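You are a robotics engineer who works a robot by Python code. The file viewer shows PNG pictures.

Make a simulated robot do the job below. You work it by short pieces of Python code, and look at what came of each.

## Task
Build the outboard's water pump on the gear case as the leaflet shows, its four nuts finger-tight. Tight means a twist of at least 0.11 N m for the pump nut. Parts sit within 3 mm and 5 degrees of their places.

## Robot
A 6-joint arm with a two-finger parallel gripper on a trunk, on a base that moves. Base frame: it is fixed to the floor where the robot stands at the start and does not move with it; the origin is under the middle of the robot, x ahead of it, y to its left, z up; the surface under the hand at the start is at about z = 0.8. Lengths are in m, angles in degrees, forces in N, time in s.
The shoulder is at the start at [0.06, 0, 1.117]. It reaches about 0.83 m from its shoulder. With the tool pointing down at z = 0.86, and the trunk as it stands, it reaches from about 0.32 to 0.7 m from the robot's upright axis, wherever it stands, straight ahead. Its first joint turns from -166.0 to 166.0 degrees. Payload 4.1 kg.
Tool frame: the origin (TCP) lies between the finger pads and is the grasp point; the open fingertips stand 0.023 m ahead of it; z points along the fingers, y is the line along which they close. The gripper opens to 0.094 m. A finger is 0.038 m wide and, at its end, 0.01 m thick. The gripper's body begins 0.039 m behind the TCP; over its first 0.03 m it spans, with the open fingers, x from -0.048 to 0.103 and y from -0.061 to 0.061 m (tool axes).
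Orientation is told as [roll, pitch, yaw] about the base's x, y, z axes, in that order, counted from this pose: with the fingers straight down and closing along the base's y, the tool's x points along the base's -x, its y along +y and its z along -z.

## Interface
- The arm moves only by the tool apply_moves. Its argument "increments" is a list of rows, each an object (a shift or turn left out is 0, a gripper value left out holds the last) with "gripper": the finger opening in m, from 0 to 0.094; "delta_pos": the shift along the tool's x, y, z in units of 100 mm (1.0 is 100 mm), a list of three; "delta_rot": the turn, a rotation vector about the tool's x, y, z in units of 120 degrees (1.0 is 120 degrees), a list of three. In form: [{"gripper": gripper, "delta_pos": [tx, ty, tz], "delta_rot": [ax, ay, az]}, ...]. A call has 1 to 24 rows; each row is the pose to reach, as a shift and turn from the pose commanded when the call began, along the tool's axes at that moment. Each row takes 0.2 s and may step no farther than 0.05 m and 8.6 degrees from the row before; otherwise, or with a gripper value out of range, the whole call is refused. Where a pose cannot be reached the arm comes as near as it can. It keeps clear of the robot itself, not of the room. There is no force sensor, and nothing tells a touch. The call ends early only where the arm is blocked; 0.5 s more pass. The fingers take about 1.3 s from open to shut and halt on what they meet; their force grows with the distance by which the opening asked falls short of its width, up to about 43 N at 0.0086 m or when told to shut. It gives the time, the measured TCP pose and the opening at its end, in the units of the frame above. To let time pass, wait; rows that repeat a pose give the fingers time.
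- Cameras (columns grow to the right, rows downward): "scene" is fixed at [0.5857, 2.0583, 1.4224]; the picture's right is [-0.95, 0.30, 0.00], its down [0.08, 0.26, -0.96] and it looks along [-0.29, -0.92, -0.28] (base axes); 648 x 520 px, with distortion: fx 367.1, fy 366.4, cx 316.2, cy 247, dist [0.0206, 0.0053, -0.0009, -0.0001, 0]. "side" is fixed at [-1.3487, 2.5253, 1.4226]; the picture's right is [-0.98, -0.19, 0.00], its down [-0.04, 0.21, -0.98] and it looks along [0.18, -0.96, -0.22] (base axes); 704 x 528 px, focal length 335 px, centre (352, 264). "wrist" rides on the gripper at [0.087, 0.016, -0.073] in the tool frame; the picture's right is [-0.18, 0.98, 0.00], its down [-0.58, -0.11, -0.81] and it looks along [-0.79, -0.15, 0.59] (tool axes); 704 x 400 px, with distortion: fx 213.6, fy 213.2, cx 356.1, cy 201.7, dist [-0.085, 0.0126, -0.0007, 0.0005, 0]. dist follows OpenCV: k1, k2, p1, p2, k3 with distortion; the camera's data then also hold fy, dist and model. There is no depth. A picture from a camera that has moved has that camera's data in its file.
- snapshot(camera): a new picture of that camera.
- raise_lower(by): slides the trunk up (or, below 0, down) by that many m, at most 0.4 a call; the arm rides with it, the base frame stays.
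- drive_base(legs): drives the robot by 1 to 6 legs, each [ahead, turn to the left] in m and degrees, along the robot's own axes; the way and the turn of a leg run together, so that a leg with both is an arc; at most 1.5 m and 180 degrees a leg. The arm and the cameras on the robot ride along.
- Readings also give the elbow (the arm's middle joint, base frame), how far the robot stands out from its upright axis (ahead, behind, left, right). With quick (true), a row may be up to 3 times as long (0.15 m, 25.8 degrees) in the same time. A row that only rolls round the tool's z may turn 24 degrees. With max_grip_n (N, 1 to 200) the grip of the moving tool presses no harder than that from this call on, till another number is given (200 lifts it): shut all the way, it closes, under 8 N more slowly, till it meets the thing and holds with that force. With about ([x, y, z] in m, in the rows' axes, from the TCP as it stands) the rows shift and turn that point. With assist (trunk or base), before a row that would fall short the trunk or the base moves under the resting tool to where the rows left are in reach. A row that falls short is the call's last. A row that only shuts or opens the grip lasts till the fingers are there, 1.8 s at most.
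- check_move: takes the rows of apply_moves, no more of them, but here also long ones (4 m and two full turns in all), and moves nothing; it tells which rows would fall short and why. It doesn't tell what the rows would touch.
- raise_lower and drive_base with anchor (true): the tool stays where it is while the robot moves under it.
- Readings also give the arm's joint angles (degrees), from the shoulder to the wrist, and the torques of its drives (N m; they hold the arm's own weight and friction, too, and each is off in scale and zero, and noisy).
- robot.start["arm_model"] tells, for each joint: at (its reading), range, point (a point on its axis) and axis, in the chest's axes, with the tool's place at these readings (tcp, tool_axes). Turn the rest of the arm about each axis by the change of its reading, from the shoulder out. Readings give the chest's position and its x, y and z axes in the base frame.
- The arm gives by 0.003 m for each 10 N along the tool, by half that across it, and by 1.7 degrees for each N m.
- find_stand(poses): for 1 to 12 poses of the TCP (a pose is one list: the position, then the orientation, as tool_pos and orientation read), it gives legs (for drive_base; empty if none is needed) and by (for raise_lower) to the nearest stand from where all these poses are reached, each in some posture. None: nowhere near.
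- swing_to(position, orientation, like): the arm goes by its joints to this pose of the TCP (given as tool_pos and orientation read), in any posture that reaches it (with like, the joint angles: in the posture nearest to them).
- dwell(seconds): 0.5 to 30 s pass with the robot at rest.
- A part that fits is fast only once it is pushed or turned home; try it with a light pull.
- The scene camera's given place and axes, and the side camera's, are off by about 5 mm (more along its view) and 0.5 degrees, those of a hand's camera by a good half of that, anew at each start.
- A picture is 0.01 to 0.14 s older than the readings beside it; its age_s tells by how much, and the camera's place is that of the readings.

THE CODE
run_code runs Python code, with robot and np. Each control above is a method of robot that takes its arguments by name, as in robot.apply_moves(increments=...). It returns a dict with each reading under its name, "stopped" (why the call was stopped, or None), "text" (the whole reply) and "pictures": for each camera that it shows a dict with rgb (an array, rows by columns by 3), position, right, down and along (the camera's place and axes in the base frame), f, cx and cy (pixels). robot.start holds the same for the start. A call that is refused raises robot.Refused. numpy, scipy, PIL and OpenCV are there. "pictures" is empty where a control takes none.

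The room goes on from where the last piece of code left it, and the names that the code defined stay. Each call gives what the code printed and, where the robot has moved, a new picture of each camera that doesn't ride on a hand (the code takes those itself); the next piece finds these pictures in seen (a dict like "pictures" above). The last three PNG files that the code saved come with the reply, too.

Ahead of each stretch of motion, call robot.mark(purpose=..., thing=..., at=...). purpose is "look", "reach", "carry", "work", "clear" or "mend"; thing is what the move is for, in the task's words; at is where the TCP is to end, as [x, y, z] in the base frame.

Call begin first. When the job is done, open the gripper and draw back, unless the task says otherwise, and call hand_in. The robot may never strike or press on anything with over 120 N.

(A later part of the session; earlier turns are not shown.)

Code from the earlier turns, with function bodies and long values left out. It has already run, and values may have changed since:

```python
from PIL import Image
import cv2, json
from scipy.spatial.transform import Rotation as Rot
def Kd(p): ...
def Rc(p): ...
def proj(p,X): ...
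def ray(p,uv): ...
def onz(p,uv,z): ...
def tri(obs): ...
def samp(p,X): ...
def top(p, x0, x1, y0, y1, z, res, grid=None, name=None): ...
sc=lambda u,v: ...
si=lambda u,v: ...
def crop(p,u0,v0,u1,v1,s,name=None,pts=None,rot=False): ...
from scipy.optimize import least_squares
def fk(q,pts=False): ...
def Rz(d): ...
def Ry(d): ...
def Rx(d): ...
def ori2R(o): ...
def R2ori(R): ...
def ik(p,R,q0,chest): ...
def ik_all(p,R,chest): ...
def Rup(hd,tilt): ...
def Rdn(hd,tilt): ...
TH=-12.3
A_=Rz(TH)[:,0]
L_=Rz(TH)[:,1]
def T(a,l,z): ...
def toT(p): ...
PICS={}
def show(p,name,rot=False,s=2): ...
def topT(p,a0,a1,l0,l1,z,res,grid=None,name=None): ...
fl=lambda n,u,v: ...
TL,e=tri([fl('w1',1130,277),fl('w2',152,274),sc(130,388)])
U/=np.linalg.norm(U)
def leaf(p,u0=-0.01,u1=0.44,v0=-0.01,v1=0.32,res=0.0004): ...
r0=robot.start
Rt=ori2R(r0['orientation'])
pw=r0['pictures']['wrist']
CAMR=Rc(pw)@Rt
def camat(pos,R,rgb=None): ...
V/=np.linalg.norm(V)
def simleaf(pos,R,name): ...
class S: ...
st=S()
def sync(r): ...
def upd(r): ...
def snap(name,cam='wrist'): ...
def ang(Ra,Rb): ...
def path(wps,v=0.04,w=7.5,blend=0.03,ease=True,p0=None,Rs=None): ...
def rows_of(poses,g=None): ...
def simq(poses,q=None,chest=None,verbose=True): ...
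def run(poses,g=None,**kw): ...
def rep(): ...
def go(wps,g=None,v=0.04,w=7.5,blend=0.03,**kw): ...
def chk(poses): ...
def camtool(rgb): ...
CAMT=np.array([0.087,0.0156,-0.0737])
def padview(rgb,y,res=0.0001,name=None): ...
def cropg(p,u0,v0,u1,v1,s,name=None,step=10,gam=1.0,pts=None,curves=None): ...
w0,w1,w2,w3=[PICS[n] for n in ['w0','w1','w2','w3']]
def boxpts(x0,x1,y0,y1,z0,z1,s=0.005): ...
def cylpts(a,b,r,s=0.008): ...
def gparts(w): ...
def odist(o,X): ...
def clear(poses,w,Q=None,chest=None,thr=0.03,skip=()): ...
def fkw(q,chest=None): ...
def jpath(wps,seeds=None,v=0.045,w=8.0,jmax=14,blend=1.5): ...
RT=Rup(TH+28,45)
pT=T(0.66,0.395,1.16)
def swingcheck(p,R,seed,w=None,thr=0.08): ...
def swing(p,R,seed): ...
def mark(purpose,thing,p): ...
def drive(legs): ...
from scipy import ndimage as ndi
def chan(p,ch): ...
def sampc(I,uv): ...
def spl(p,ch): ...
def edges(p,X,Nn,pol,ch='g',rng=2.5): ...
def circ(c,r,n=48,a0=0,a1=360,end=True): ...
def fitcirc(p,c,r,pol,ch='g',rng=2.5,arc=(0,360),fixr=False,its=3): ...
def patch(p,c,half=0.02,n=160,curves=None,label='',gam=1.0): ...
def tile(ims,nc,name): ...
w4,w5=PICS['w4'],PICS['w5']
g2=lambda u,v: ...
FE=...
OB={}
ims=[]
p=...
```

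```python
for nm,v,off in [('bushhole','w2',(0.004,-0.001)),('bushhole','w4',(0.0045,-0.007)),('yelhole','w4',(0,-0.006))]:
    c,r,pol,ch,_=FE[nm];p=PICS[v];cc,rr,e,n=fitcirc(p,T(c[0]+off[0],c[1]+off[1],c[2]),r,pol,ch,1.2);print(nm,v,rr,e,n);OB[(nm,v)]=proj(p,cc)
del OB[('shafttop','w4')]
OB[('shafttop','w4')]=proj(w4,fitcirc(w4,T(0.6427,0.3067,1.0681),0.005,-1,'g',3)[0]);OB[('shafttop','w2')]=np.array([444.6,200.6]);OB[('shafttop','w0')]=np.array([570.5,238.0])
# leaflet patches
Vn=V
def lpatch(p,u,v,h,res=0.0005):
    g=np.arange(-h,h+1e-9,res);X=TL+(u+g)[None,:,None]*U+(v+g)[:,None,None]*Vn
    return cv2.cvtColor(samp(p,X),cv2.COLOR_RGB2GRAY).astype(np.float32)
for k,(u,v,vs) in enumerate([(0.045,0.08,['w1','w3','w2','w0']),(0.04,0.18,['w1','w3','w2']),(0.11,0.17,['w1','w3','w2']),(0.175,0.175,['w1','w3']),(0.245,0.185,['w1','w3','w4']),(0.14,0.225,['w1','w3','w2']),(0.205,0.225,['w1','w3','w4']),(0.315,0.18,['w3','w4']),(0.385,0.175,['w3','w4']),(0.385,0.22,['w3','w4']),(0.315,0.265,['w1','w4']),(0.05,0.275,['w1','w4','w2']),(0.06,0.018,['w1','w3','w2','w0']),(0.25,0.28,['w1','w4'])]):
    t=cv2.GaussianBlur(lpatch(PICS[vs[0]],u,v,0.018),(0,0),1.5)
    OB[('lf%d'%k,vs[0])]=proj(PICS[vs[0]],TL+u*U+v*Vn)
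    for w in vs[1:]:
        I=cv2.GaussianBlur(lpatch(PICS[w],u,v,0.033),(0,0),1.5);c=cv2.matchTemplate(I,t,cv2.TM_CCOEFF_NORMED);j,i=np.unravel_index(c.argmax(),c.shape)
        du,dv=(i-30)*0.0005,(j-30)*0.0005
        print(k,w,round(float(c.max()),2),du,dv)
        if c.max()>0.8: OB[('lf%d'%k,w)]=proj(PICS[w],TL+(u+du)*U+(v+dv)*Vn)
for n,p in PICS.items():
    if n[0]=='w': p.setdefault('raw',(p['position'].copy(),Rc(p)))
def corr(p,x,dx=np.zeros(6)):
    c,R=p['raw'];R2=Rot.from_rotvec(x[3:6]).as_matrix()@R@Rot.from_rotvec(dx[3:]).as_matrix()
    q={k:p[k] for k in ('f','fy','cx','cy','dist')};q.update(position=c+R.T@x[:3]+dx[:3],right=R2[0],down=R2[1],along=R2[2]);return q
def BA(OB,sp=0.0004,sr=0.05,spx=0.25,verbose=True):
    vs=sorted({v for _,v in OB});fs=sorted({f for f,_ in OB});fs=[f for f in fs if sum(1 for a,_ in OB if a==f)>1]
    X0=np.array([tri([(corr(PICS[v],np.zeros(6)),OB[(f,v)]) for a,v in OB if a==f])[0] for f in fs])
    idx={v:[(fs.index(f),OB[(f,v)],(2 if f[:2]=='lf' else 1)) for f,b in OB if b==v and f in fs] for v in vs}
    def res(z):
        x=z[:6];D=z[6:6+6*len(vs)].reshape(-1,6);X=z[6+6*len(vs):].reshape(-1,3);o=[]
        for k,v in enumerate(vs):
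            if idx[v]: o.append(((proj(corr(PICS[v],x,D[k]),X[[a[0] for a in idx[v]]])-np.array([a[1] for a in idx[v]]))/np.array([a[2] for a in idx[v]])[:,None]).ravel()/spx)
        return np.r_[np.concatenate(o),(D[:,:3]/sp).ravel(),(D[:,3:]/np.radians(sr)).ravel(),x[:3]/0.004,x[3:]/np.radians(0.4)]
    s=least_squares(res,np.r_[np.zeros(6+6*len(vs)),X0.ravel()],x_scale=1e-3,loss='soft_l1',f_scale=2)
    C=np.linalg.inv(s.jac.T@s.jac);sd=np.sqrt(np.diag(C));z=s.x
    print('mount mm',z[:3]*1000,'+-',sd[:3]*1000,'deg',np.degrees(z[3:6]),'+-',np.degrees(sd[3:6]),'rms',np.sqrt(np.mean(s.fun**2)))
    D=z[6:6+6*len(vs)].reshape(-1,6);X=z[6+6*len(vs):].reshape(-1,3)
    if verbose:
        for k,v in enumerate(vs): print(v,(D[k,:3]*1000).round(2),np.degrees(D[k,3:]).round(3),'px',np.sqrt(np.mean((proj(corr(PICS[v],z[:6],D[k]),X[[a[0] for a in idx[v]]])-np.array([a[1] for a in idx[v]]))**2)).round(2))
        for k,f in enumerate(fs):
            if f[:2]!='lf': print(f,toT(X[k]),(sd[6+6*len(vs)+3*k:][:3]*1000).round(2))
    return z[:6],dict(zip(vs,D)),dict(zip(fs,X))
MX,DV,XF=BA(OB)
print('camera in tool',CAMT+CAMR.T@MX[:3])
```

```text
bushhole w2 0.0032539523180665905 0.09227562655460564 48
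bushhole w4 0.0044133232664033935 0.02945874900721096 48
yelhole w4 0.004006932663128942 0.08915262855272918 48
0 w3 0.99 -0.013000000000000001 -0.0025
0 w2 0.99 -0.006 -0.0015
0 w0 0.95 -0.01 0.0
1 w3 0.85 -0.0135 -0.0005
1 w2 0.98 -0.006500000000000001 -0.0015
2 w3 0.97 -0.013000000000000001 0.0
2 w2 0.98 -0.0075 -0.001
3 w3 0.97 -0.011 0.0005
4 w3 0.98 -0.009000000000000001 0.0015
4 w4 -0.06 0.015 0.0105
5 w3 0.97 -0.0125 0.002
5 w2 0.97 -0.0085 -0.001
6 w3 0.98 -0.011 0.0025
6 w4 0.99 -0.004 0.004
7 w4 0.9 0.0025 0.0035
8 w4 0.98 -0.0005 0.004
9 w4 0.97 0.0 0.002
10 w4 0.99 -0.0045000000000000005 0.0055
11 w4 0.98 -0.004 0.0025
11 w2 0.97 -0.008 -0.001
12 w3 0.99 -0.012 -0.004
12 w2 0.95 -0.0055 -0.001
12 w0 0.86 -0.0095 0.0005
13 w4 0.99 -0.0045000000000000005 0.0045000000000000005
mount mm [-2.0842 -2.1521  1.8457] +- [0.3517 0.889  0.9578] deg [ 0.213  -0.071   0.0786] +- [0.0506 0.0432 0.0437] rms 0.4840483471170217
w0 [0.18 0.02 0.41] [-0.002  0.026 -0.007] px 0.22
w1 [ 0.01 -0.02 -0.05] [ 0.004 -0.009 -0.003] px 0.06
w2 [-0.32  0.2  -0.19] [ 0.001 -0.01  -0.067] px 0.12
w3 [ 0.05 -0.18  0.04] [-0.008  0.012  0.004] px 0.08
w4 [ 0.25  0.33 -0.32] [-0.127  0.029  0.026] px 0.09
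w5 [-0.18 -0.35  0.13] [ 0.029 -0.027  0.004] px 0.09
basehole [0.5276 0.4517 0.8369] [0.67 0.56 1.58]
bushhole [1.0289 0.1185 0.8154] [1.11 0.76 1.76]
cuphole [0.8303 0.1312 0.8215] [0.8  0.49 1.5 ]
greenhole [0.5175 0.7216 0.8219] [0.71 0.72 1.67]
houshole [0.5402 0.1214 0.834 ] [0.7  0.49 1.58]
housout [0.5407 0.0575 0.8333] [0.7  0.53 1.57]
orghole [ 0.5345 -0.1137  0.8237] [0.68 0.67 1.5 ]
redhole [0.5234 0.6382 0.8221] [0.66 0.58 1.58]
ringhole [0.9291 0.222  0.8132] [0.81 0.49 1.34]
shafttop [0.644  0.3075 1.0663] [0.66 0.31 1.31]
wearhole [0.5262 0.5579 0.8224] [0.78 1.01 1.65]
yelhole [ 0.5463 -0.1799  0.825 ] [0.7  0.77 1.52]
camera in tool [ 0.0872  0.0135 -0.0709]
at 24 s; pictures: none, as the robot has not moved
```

```python
CAMT0=np.array([0.087,0.0156,-0.0737]);CAMR0=CAMR.copy()
L=[(p['mR'].T@(p['raw'][0]-p['mp']),p['raw'][1]@p['mR']) for n,p in PICS.items() if n[0]=='w' and 'mR' in p]+[(Rt.T@(pw['position']-np.array(r0['tool_pos'])),CAMR)]
print(np.array([a for a,b in L])*1000)
CAMT0=np.mean([a for a,b in L],0);CAMR0=Rot.from_matrix(np.array([b for a,b in L])).mean().as_matrix()
print([np.degrees(Rot.from_matrix(b@CAMR0.T).as_rotvec()).round(2) for a,b in L])
def applycal():
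    global CAMT,CAMR
    CAMT=CAMT0+CAMR0.T@MX[:3];CAMR=Rot.from_rotvec(MX[3:]).as_matrix()@CAMR0
    for n,p in PICS.items():
        if 'raw' in p: p.update(corr(p,MX,DV.get(n,np.zeros(6))))
applycal()
def snap(name,cam='wrist'):
    p=robot.snapshot(camera=cam)['pictures'][cam]
    p.update(cp=st.p.copy(),cR=st.R.copy(),mp=st.mp.copy(),mR=st.mR.copy(),q=st.q.copy(),w=st.w,chest=st.chest)
    if cam=='wrist':
        p['raw']=(p['position'].copy(),Rc(p));p.update(corr(p,MX))
    PICS[name]=p;return p
Image.fromarray(np.hstack([padview(w5['rgb'],0.047),padview(w5['rgb'],-0.047)])).save('a.png')
Image.fromarray(np.hstack([padview(w5['rgb'],0.0487),padview(w5['rgb'],-0.0487)])).save('b.png')
```

```text
[[ 86.6648  15.5998 -74.3203]
 [ 87.369   15.7196 -73.989 ]
 [ 88.0955  16.8191 -72.4453]
 [ 87.5262  15.0762 -73.8738]]
[array([-0.  , -0.06,  0.03]), array([0.04, 0.  , 0.01]), array([-0.05,  0.05, -0.15]), array([0.01, 0.01, 0.11])]
at 24 s; pictures: a.png, b.png
```

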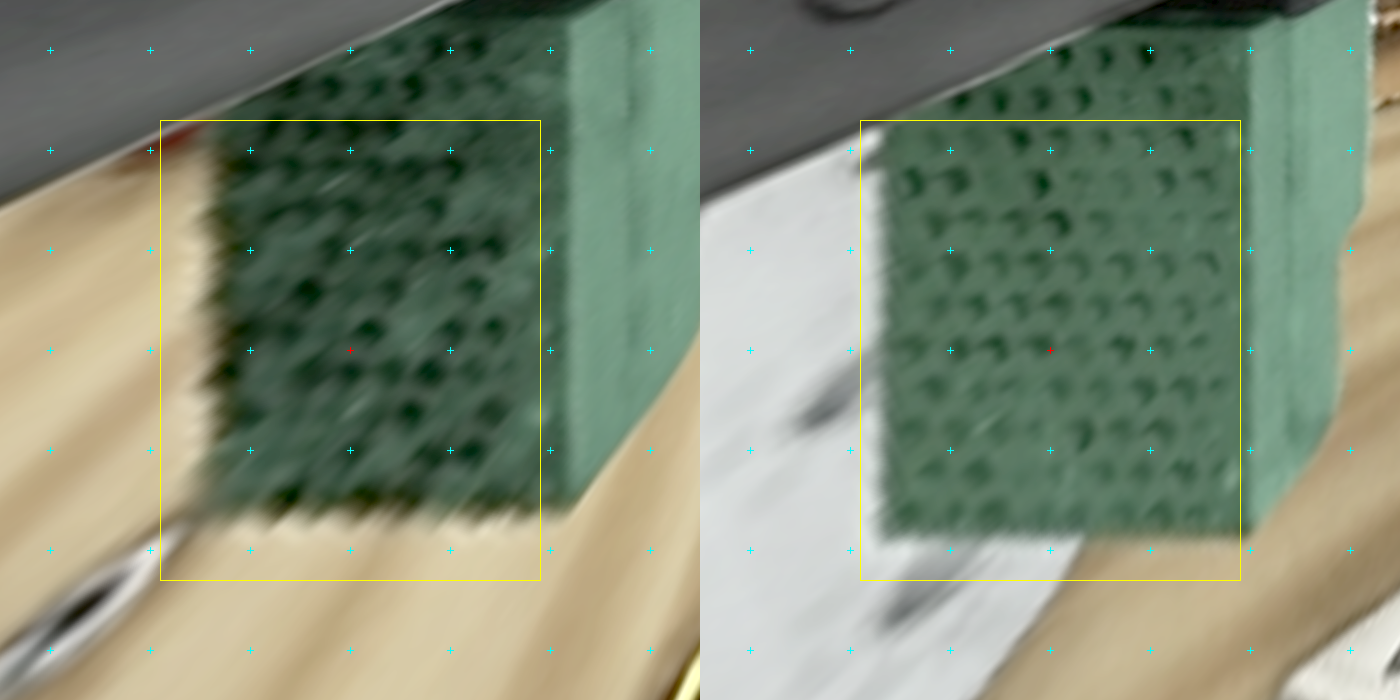

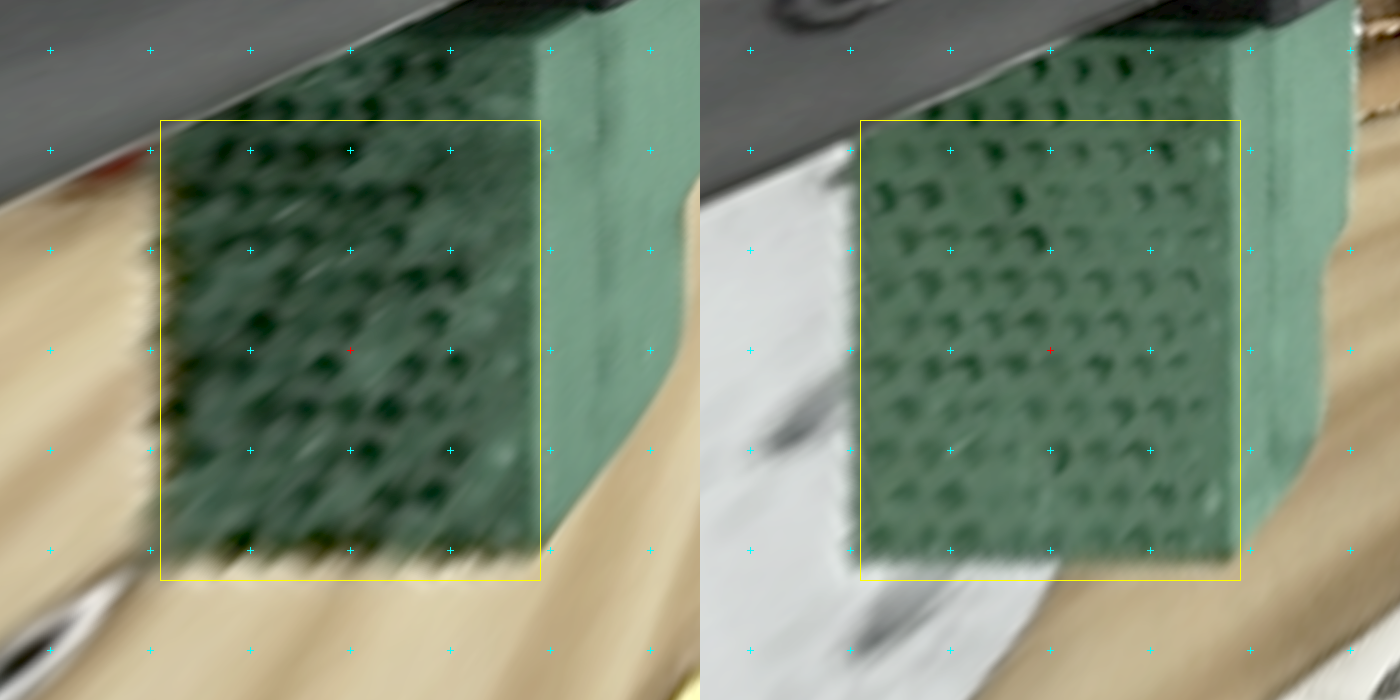

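```python
UP=np.array([0,0,1.])
def fwd(h): return Rz(TH+h)[:,0]
def gpose(c,zc,h,tilt,ds=0.0):
    """TCP so that the pads' low corner is at height zc, ds behind the axis c=(a,l)"""
    t=np.radians(tilt);p=T(c[0],c[1],zc)-fwd(h)*(0.022*np.sin(t)-0.019*np.cos(t)+ds)+UP*(0.0225*np.cos(t)+0.019*np.sin(t))
    return p,Rup(TH+h,tilt)
pg,Rg=gpose((1.0289,0.1185),0.803,20,45)
poses=path([(pg+UP*0.10-fwd(20)*0.03,Rg),(pg+UP*0.04,Rg)],v=0.045)
Q,E=simq(poses);clear(poses,0.05,Q,thr=0.06);chk(poses+[(pg,Rg)])
```

```text
n 10 maxerr 0.0 maxstep [1. 8. 8. 5. 3. 5.] min [  10.    9.   59. -125.  -32.  -96.] max [  11.   71.  113. -107.  -22.  -80.] end [  10.   71.   59. -113.  -22.  -87.]
clear: fing-table 42.6@9
every row is in reach
at 24 s; pictures: scene, side
```

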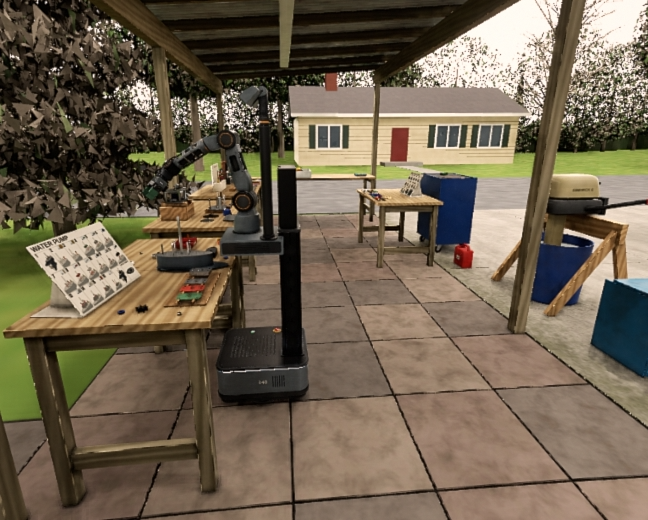

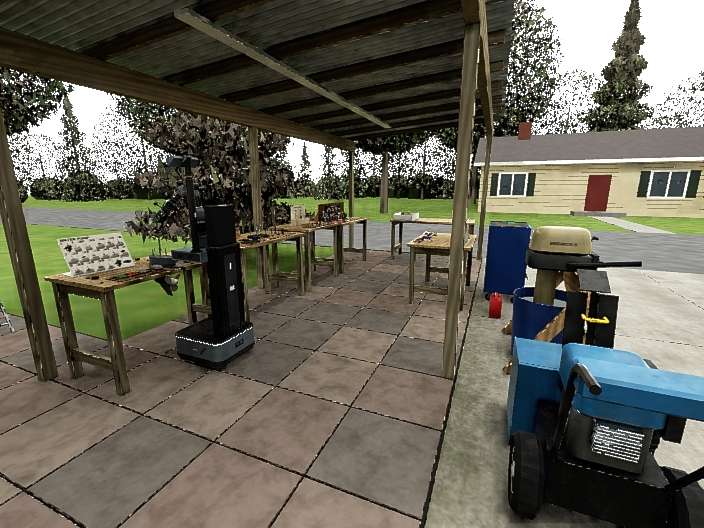

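```python
run(poses,0.05)
p=snap('w6');show(p,'a.png')
cc,rr,e,n=fitcirc(p,T(1.0289,0.1185,0.8145),0.0043,1,'g',4);print(toT(cc),rr,e,n)
c2,r2,e,n=fitcirc(p,cc,0.011,-1,'r',3);print(toT(c2),r2,e,n)
tile([patch(p,cc,0.03,600,[circ(cc,rr)[0],circ(c2,r2)[0]])],1,'b.png')
```

```text
t 26.6 T [1.029  0.117  0.8726] err mm [ 2.1 -0.8  0.3] rot [ 0.07  0.01 -0.13] w 0.0498 q [   9.8   71.2   58.3 -113.7  -22.4  -86.3] tq [-0.69, -22.09, 0.36, -7.48, 0.51, 0.15, 0.06] cz 1.118
[1.0279 0.118  0.8145] 0.004999939229683137 0.1544329233632568 48
[1.0279 0.1177 0.8145] 0.010716265003618951 0.27398141577091134 47
at 27 s; pictures: scene, side, a.png, b.png
```

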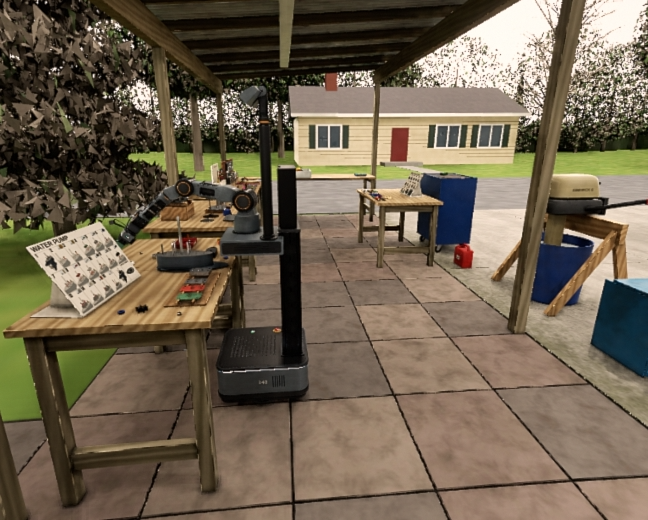

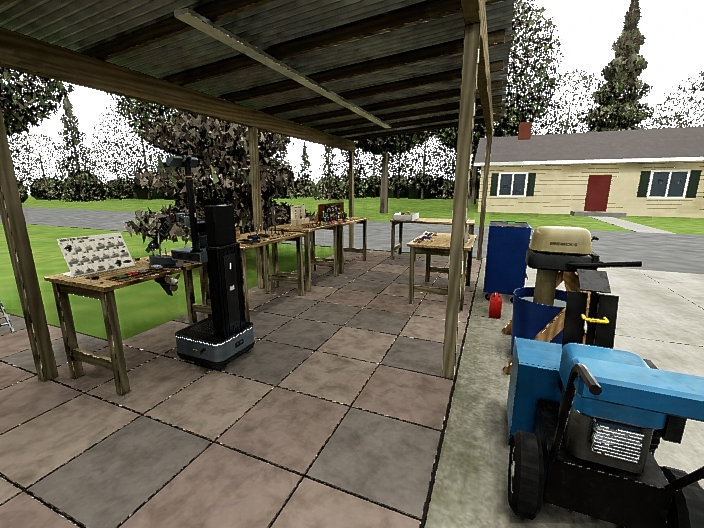

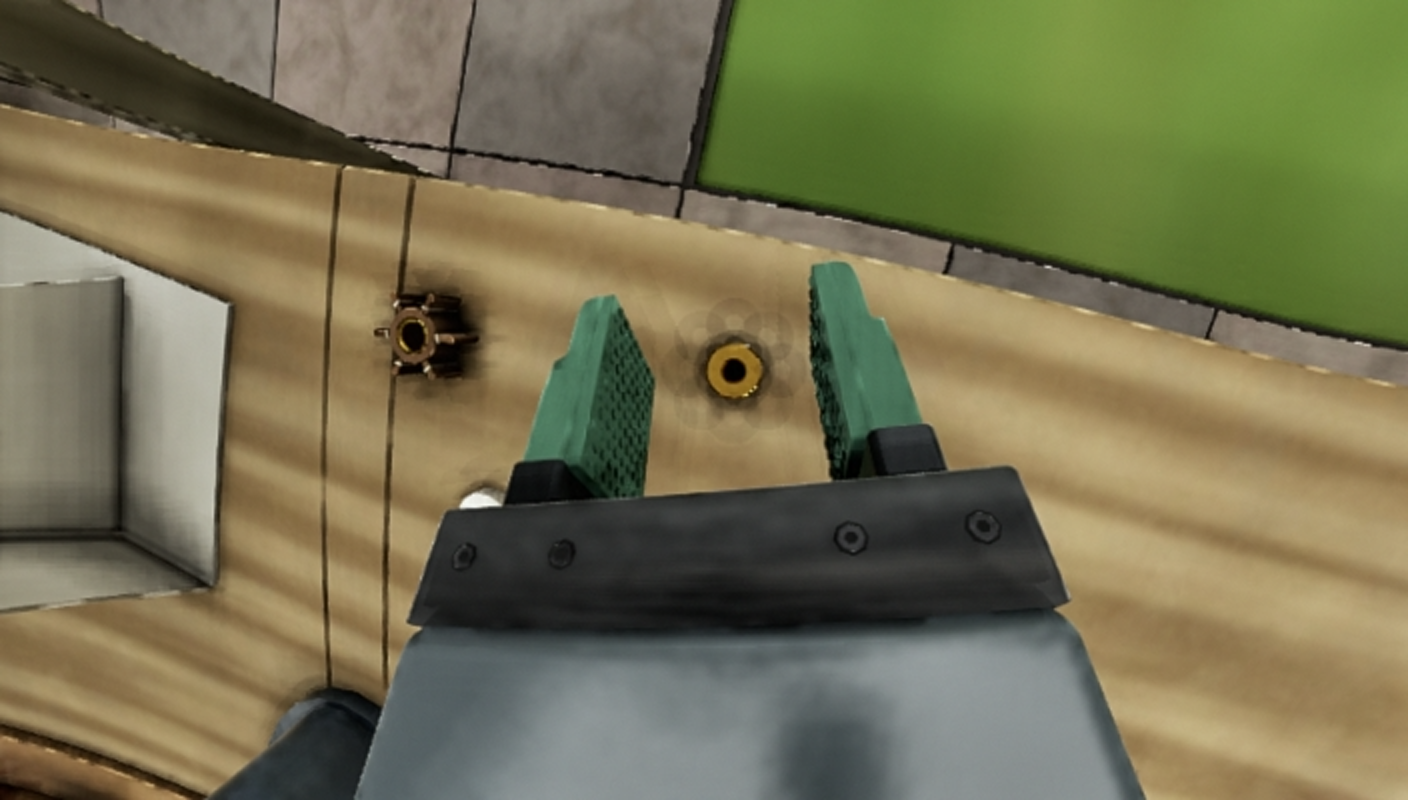

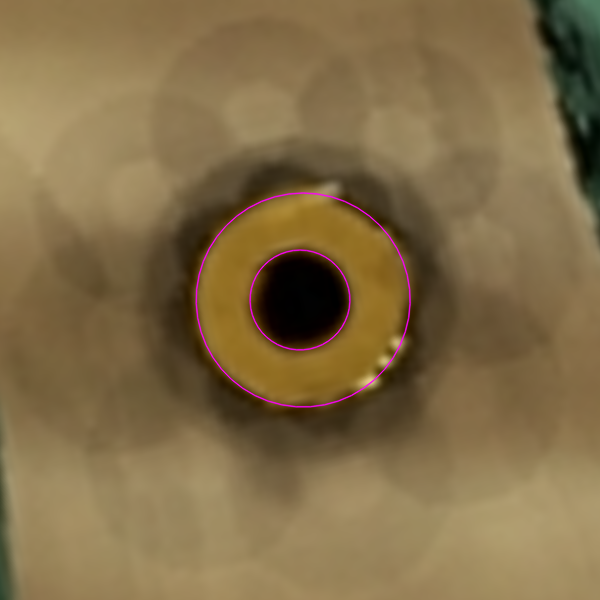

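```python
def intool(p,X): return CAMT+(np.asarray(X)-p['position'])@Rc(p).T@CAMR
def tocmd(p,X): return p['cp']+intool(p,X)@p['cR'].T
def grip(g,n=None):
    kw={} if n is None else dict(max_grip_n=n)
    r=robot.apply_moves(increments=[dict(gripper=g)],**kw);upd(r);st.g=g;rep();return r
cb=toT(tocmd(p,(cc+c2)/2));print(cb)
pg,Rg=gpose(cb,0.803,20,45)
go([(pg,Rg)],v=0.015)
p=snap('w7')
grip(0.0,25)
p=snap('w8')
a=cropg(PICS['w7'],310,130,430,240,6);b=cropg(p,310,130,430,240,6);Image.fromarray(np.hstack([a,b])).save('a.png')
for n in ['w7','w8']:
    p=PICS[n];cc,rr,e,k=fitcirc(p,T(1.0279,0.118,0.8145),0.005,1,'r',4);print(toT(cc),rr,e,k,intool(p,cc))
```

```text
[1.0254 0.1189 0.8148]
t 27.7 T [1.0248 0.1165 0.8325] err mm [ 1.4 -1.7  0.2] rot [ 0.  -0.  -0.2] w 0.0498 q [   9.9   76.3   55.8 -107.6  -21.5  -92.9] tq [-0.59, -21.9, 0.39, -7.61, 0.54, -0.01, 0.03] cz 1.118
t 29.3 T [1.0249 0.1161 0.8325] err mm [ 1.5 -2.1  0.2] rot [ 0.  -0.  -0.1] w 0.0206 q [   9.9   76.3   55.7 -107.8  -21.6  -92.8] tq [-0.1, -22.66, 0.43, -7.56, 0.37, -0.15, 0.13] cz 1.118
[1.028  0.1169 0.8145] 0.004529875998569545 0.3883670293561334 46 [-0.0108 -0.0004  0.015 ]
[1.0284 0.1157 0.8145] 0.00470886569613265 0.2797184714264087 48 [-0.0108  0.0006  0.0151]
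at 29 s; pictures: scene, side, a.png
```

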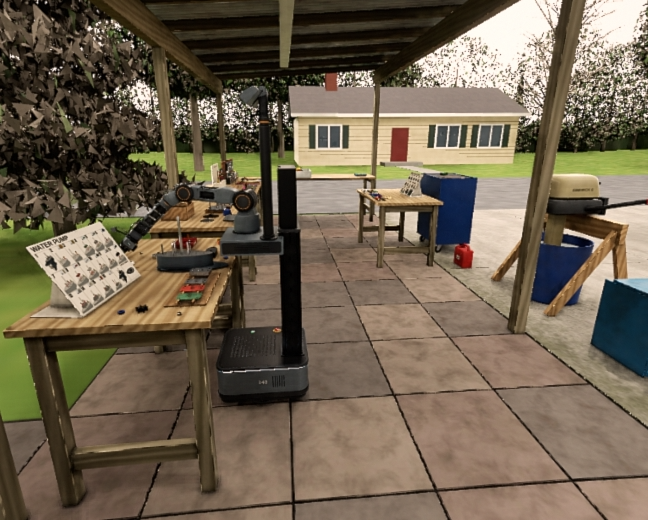

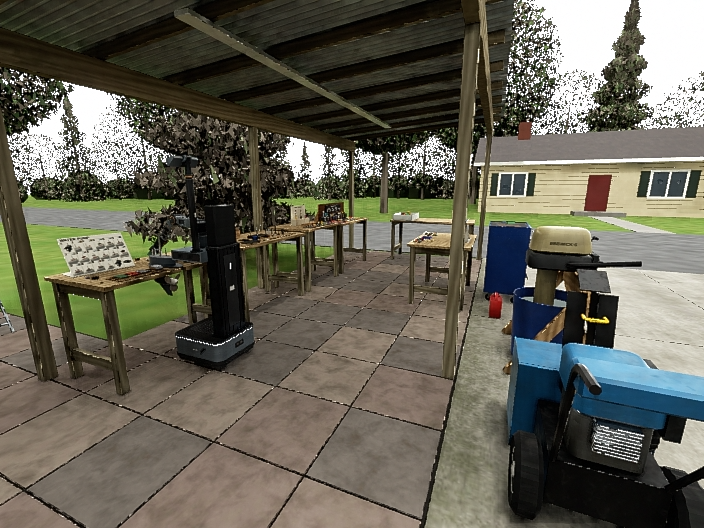

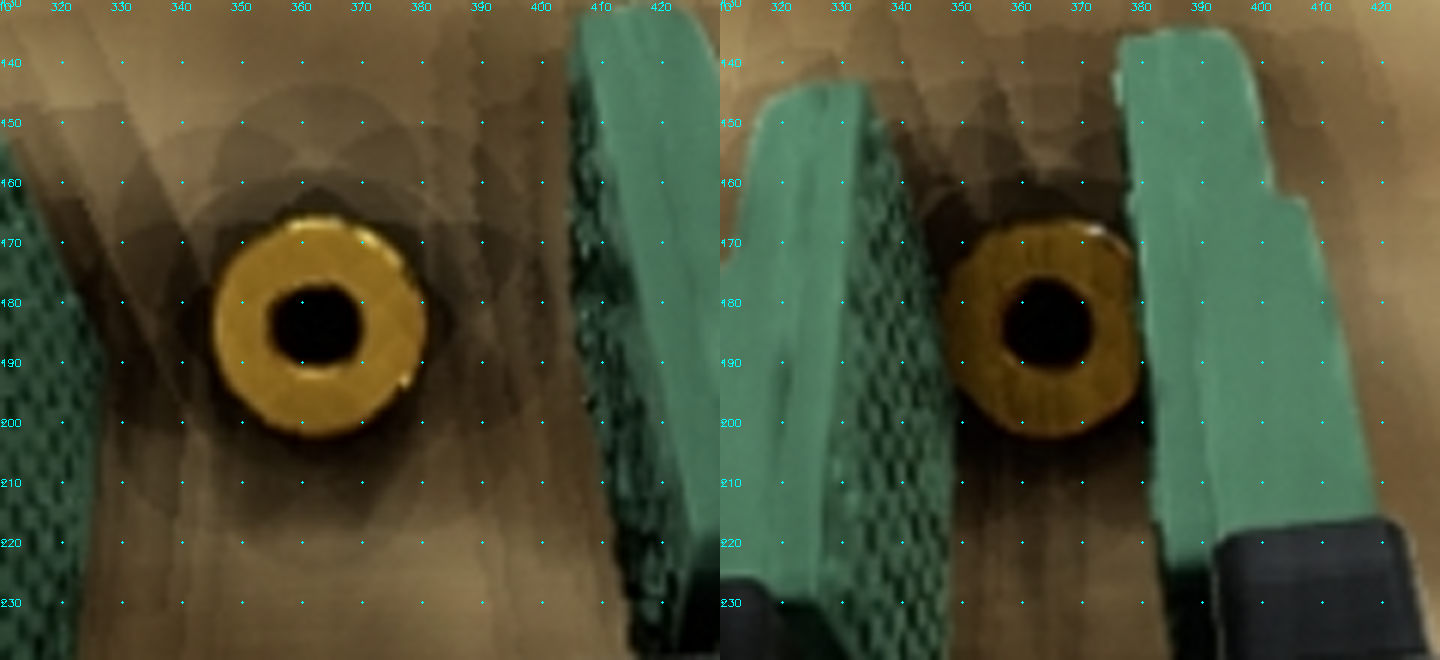

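```python
HB=intool(PICS['w8'],cc)  # top centre of held part, tool axes
def hold_pose(H,top,h,tilt):
    R=Rup(TH+h,tilt);return np.asarray(top)-R@H,R
p1,R1=hold_pose(HB,T(0.741,0.283,0.965),100,45)
wps=[(st.p+UP*0.07,st.R),(T(0.85,0.21,0.99),Rup(TH+62,45)),(p1,R1)]
poses=path(wps,v=0.04);Q,E=simq(poses);clear(poses,0.022,Q,thr=0.05)
pf,_=hold_pose(HB,T(0.736,0.309,0.894),100,45);pp=path([(pf,R1)],p0=p1,Rs=R1,v=0.01);Q2,_=simq(pp,Q[-1]);clear(pp,0.035,Q2)
```

```text
n 14 maxerr 0.0 maxstep [2. 6. 8. 3. 4. 9.] min [   2.   34.   59. -128.  -61. -138.] max [  10.   73.  110. -106.  -22.  -89.] end [   2.   34.  110. -128.  -61. -138.]
clear: fing-table 21.7@0, fing-rod 35.0@13, fing-FR 41.3@13
n 9 maxerr 0.0 maxstep [0. 1. 0. 1. 1. 1.] min [  -1.   34.  109. -128.  -61. -146.] max [   2.   43.  110. -121.  -55. -139.] end [  -1.   43.  109. -121.  -55. -146.]
clear: fing-case 2.6@8, fing-rod 12.7@8, body-FR 15.7@8, fing-FL 20.7@8, fing-FR 23.3@8, body-rod 26.8@8
at 29 s; pictures: none, as the robot has not moved
```

```python
mark('carry','brass bushing',pf)
run(poses)
p=snap('w9');show(p,'a.png')
cropg(p,180,90,430,250,5,'b.png',pts=[T(0.736,0.309,0.88),T(0.736,0.309,0.926),T(0.678,0.29,0.938),T(0.678,0.33,0.938),T(0.678,0.29,0.88),T(0.678,0.33,0.88),T(0.643,0.31,0.88)])
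```

```text
t 32.6 T [0.7426 0.278  0.9825] err mm [ 1.7 -2.  -0.8] rot [-0.2   0.08 -0.13] w 0.0206 q [   2.4   34.   109.2 -128.3  -61.4 -138. ] tq [-0.62, -13.89, 0.45, -5.74, 0.7, -0.69, 0.09] cz 1.118
at 33 s; pictures: scene, side, a.png, b.png
```

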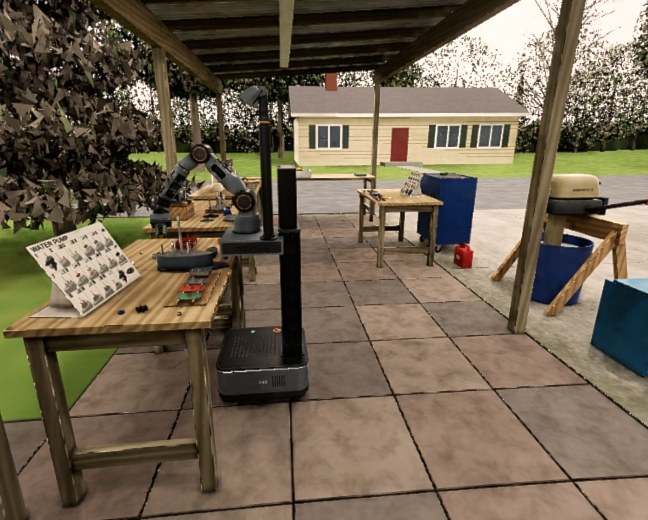

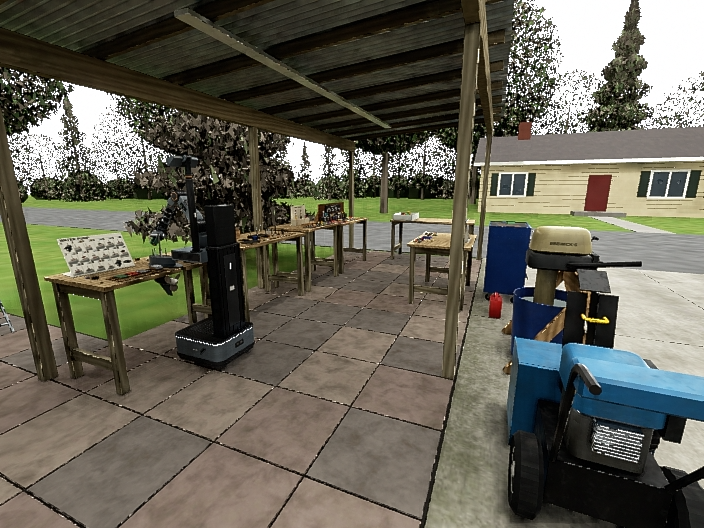

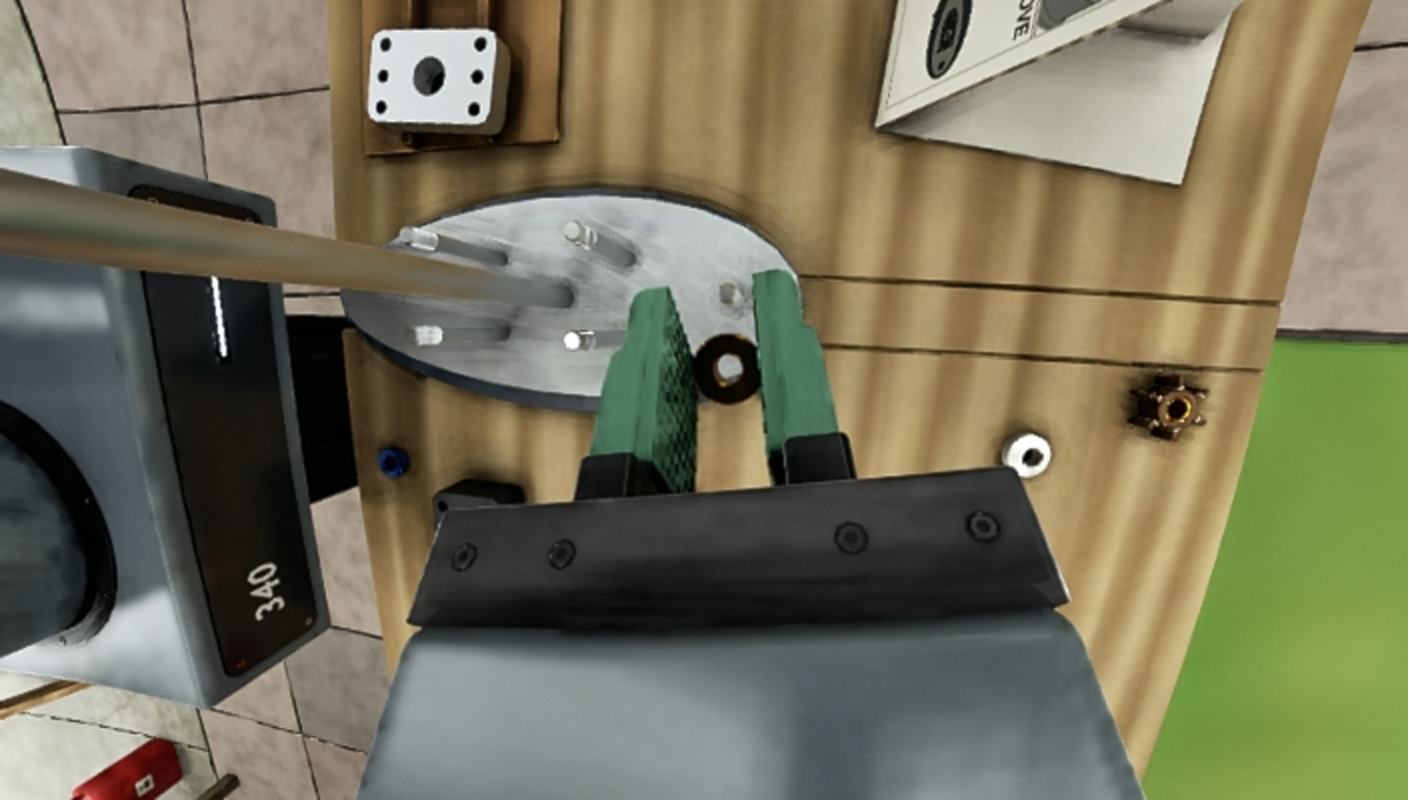

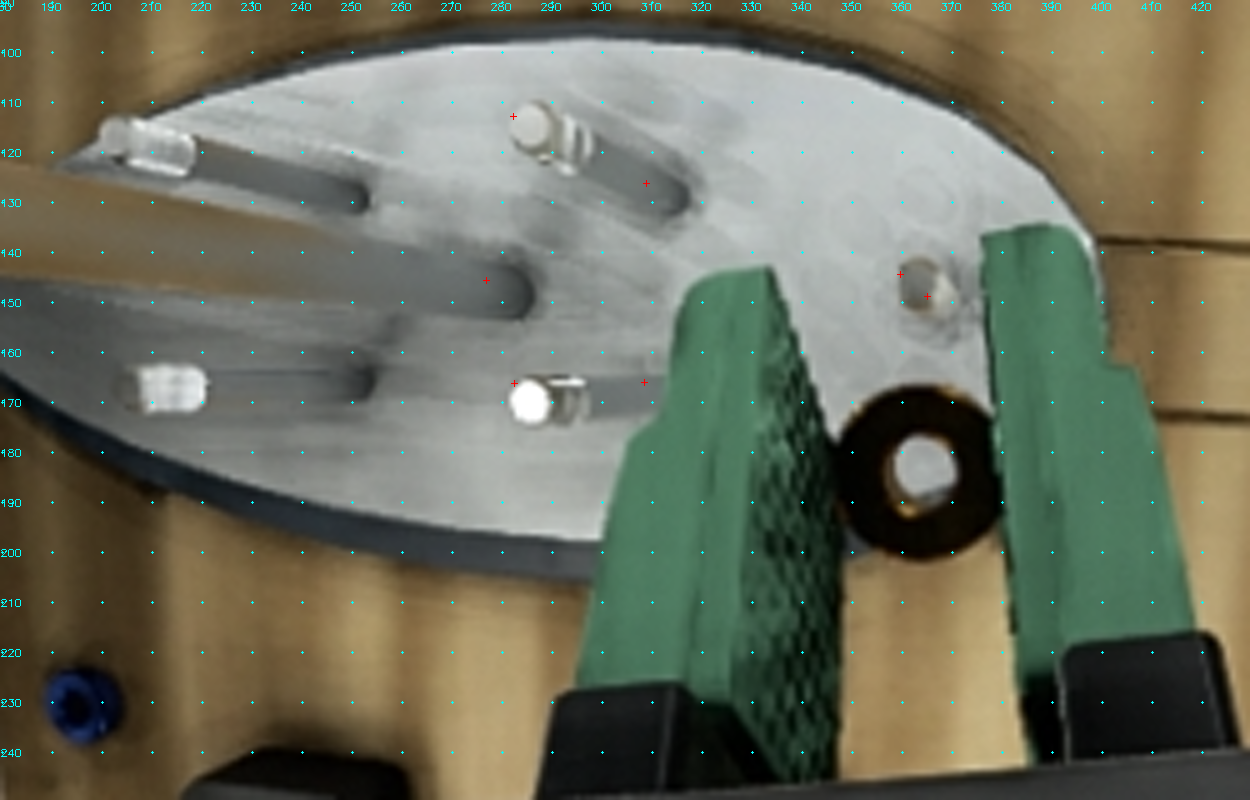

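```python
w6,w7,w8,w9=[PICS['w%d'%i] for i in (6,7,8,9)]
for f,d in dict(FLt=dict(w9=(286,114.5),w2=(436.3,152.3),w0=(534.6,195.3)),FRt=dict(w9=(285.7,169.7),w2=(412,155.8)),NLt=dict(w9=(203,116.5),w2=(440.5,115),w0=(558,174.4)),NRt=dict(w9=(207,167.5),w2=(412.6,119.2),w0=(541,173.2)),rodt=dict(w9=(364.2,146.3),w2=(421,170.3)),
   shf=dict(w9=(280,147.8),w2=(418.2,114.2),w0=(525.8,165.5))).items():
    for v,uv in d.items(): OB[(f,v)]=np.array(uv,float)
ims=[]
def addob(f,v,r,pol,ch='g',rng=2.5,X=None):
    p=PICS[v];X=XF[f] if X is None else X
    cc,rr,e,n=fitcirc(p,X,r,pol,ch,rng);OB[(f,v)]=proj(p,cc)
    ims.append(patch(p,X,0.02,200,[circ(cc,rr)[0]],'%s %s %.1f %.2f'%(f[:5],v,rr*1000,e)))
addob('basehole','w9',0.012,1);addob('ringhole','w9',0.006,1);addob('bushhole','w6',0.005,1);addob('bushhole','w7',0.005,1,'r',4)
tile(ims,4,'a.png')
MX,DV,XF=BA(OB,sp=0.0005);applycal();print(CAMT)
rod=XF['rodt']
a=cropg(w9,345,130,385,205,12,pts=[rod,rod*[1,1,0]+[0,0,.88]],curves=[circ(rod,0.004)[0],circ(rod*[1,1,0]+[0,0,.88],0.004)[0]])
b=cropg(w9,345,130,385,205,12,gam=0.6)
Image.fromarray(np.hstack([a,b])).save('b.png')
```

```text
mount mm [-2.3007 -2.8861  2.809 ] +- [0.3556 0.6264 0.774 ] deg [ 0.2201 -0.0373  0.0557] +- [0.0484 0.0442 0.0433] rms 0.6869509058056429
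w0 [0.17 0.33 1.07] [-0.006  0.023 -0.017] px 0.33
w1 [ 0.21 -0.08  0.03] [ 0.008  0.008 -0.003] px 0.07
w2 [-0.47  0.31 -0.31] [ 0.017  0.022 -0.099] px 0.18
w3 [ 0.06 -0.11  0.03] [ 0.002  0.015 -0.024] px 0.09
w4 [ 0.36  0.04 -0.22] [-0.065  0.042  0.036] px 0.11
w5 [-0.22 -0.94  0.24] [ 0.048 -0.022  0.01 ] px 0.12
w6 [ 0.16 -0.21 -0.03] [ 0.006  0.005 -0.   ] px 0.04
w7 [0.29 0.73 0.04] [-0.013  0.006  0.002] px 0.07
w9 [-0.68 -0.17 -0.6 ] [-0.03  -0.075  0.038] px 0.14
FLt [0.681  0.3285 0.9389] [0.56 0.4  1.07]
FRt [0.6813 0.2879 0.9402] [0.55 0.37 1.02]
NLt [0.609  0.3282 0.9397] [0.55 0.39 0.98]
NRt [0.6095 0.2876 0.9386] [0.57 0.38 0.99]
basehole [0.5282 0.4518 0.8352] [0.54 0.52 1.12]
bushhole [1.0288 0.1183 0.8151] [0.59 0.4  1.22]
cuphole [0.8306 0.1311 0.8208] [0.64 0.48 1.22]
greenhole [0.5183 0.7217 0.821 ] [0.63 0.73 1.35]
houshole [0.5405 0.1213 0.8336] [0.64 0.5  1.32]
housout [0.5409 0.0575 0.8328] [0.64 0.54 1.32]
orghole [ 0.5348 -0.1137  0.823 ] [0.61 0.7  1.26]
redhole [0.524  0.6384 0.8214] [0.58 0.6  1.22]
ringhole [0.9297 0.2221 0.8126] [0.64 0.46 1.12]
rodt [0.7382 0.308  0.924 ] [0.54 0.37 1.14]
shafttop [0.6445 0.3075 1.0651] [0.54 0.33 0.96]
shf [0.6443 0.3084 0.8772] [0.57 0.4  1.11]
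wearhole [0.5269 0.558  0.8218] [0.7  1.03 1.33]
yelhole [ 0.5466 -0.1799  0.8243] [0.63 0.81 1.29]
[ 0.0873  0.0134 -0.0697]
at 33 s; pictures: a.png, b.png
```

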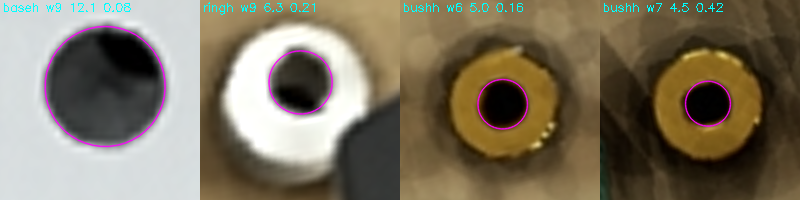

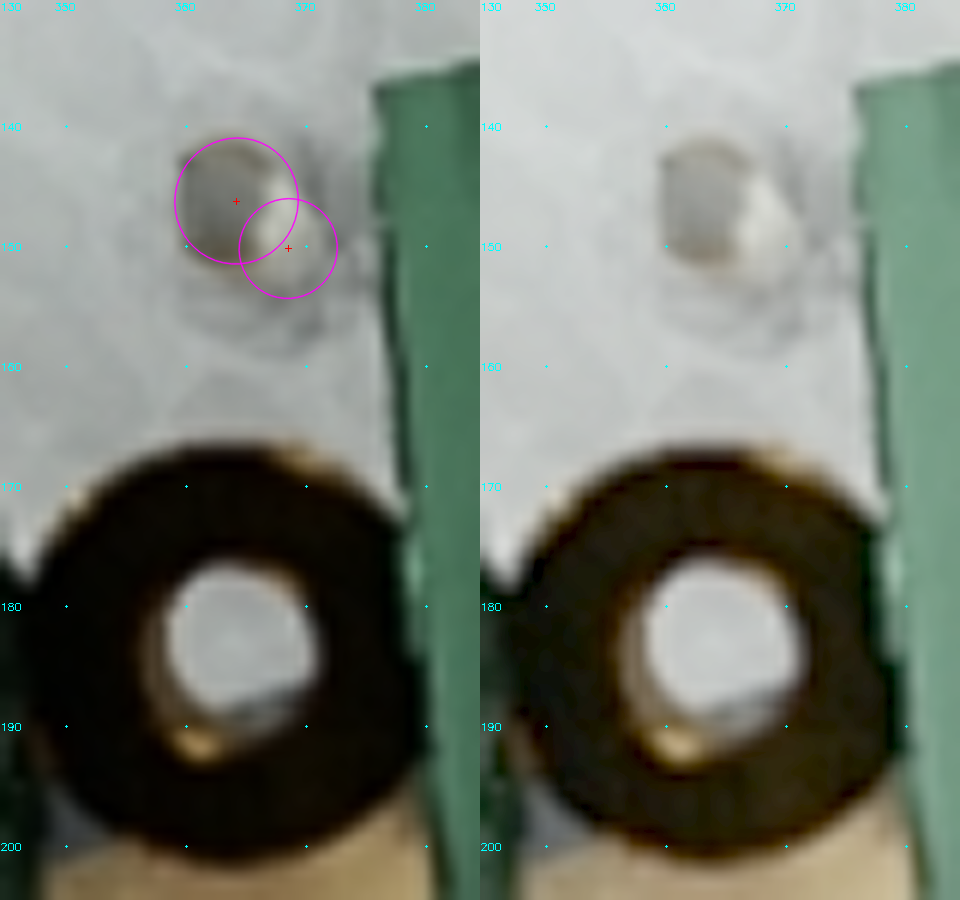

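```python
def cmdcam(p):
    q=dict(p);C=CAMR@p['cR'].T;q.update(position=p['cp']+p['cR']@CAMT,right=C[0],down=C[1],along=C[2]);return q
def heldfit(p,H,r,pol,ch='g',rng=3,arc=(0,360),fixr=False):
    q=cmdcam(p);c,rr,e,n=fitcirc(q,p['cp']+p['cR']@H,r,pol,ch,rng,arc,fixr)
    Hn=p['cR'].T@(c-p['cp']);print('held',(Hn*1000).round(2),'r',round(rr*1000,2),'e',round(e,2),n);return Hn,rr
cc=fitcirc(w8,T(1.0284,0.1157,0.8145),0.005,1,'r',4)[0];HB=intool(w8,cc);print(HB)
H1,_=heldfit(w9,HB,0.011,1,'g',3);H2,_=heldfit(w8,HB,0.0047,1,'r',3)
HB=(H1+H2)/2
tg=tocmd(w9,onz(w9,[364.4,146.4],0.924));print(toT(tg))
p2,R2=hold_pose(HB,tg+UP*0.018,100,45)
go([(p2+UP*0.008,R2),(p2,R2)],v=0.015,blend=0.005)
p=snap('w10');q=cmdcam(p)
a=cropg(q,340,160,390,210,14,gam=0.6,curves=[circ(tg,0.004)[0],circ(p['cp']+p['cR']@HB,0.0047)[0],circ(p['cp']+p['cR']@HB-UP*0.014,0.0047)[0]])
b=cropg(q,340,160,390,210,14,gam=0.8);Image.fromarray(np.hstack([a,b])).save('a.png');show(p,'b.png')
```

```text
[-0.0103  0.0003  0.0155]
held [-10.61  -0.18  15.28] r 10.82 e 0.36 38
held [-10.36   0.35  15.53] r 4.67 e 0.28 48
[0.7359 0.3092 0.9255]
t 33.8 T [0.7396 0.3058 0.9607] err mm [ 3.2 -0.  -1.1] rot [-0.2   0.01 -0.3 ] w 0.0206 q [  -1.2   36.4  109.9 -124.6  -57.8 -139.5] tq [-0.92, -14.73, 0.42, -5.26, 0.69, -0.63, 0.06] cz 1.118
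at 34 s; pictures: scene, side, a.png, b.png
```

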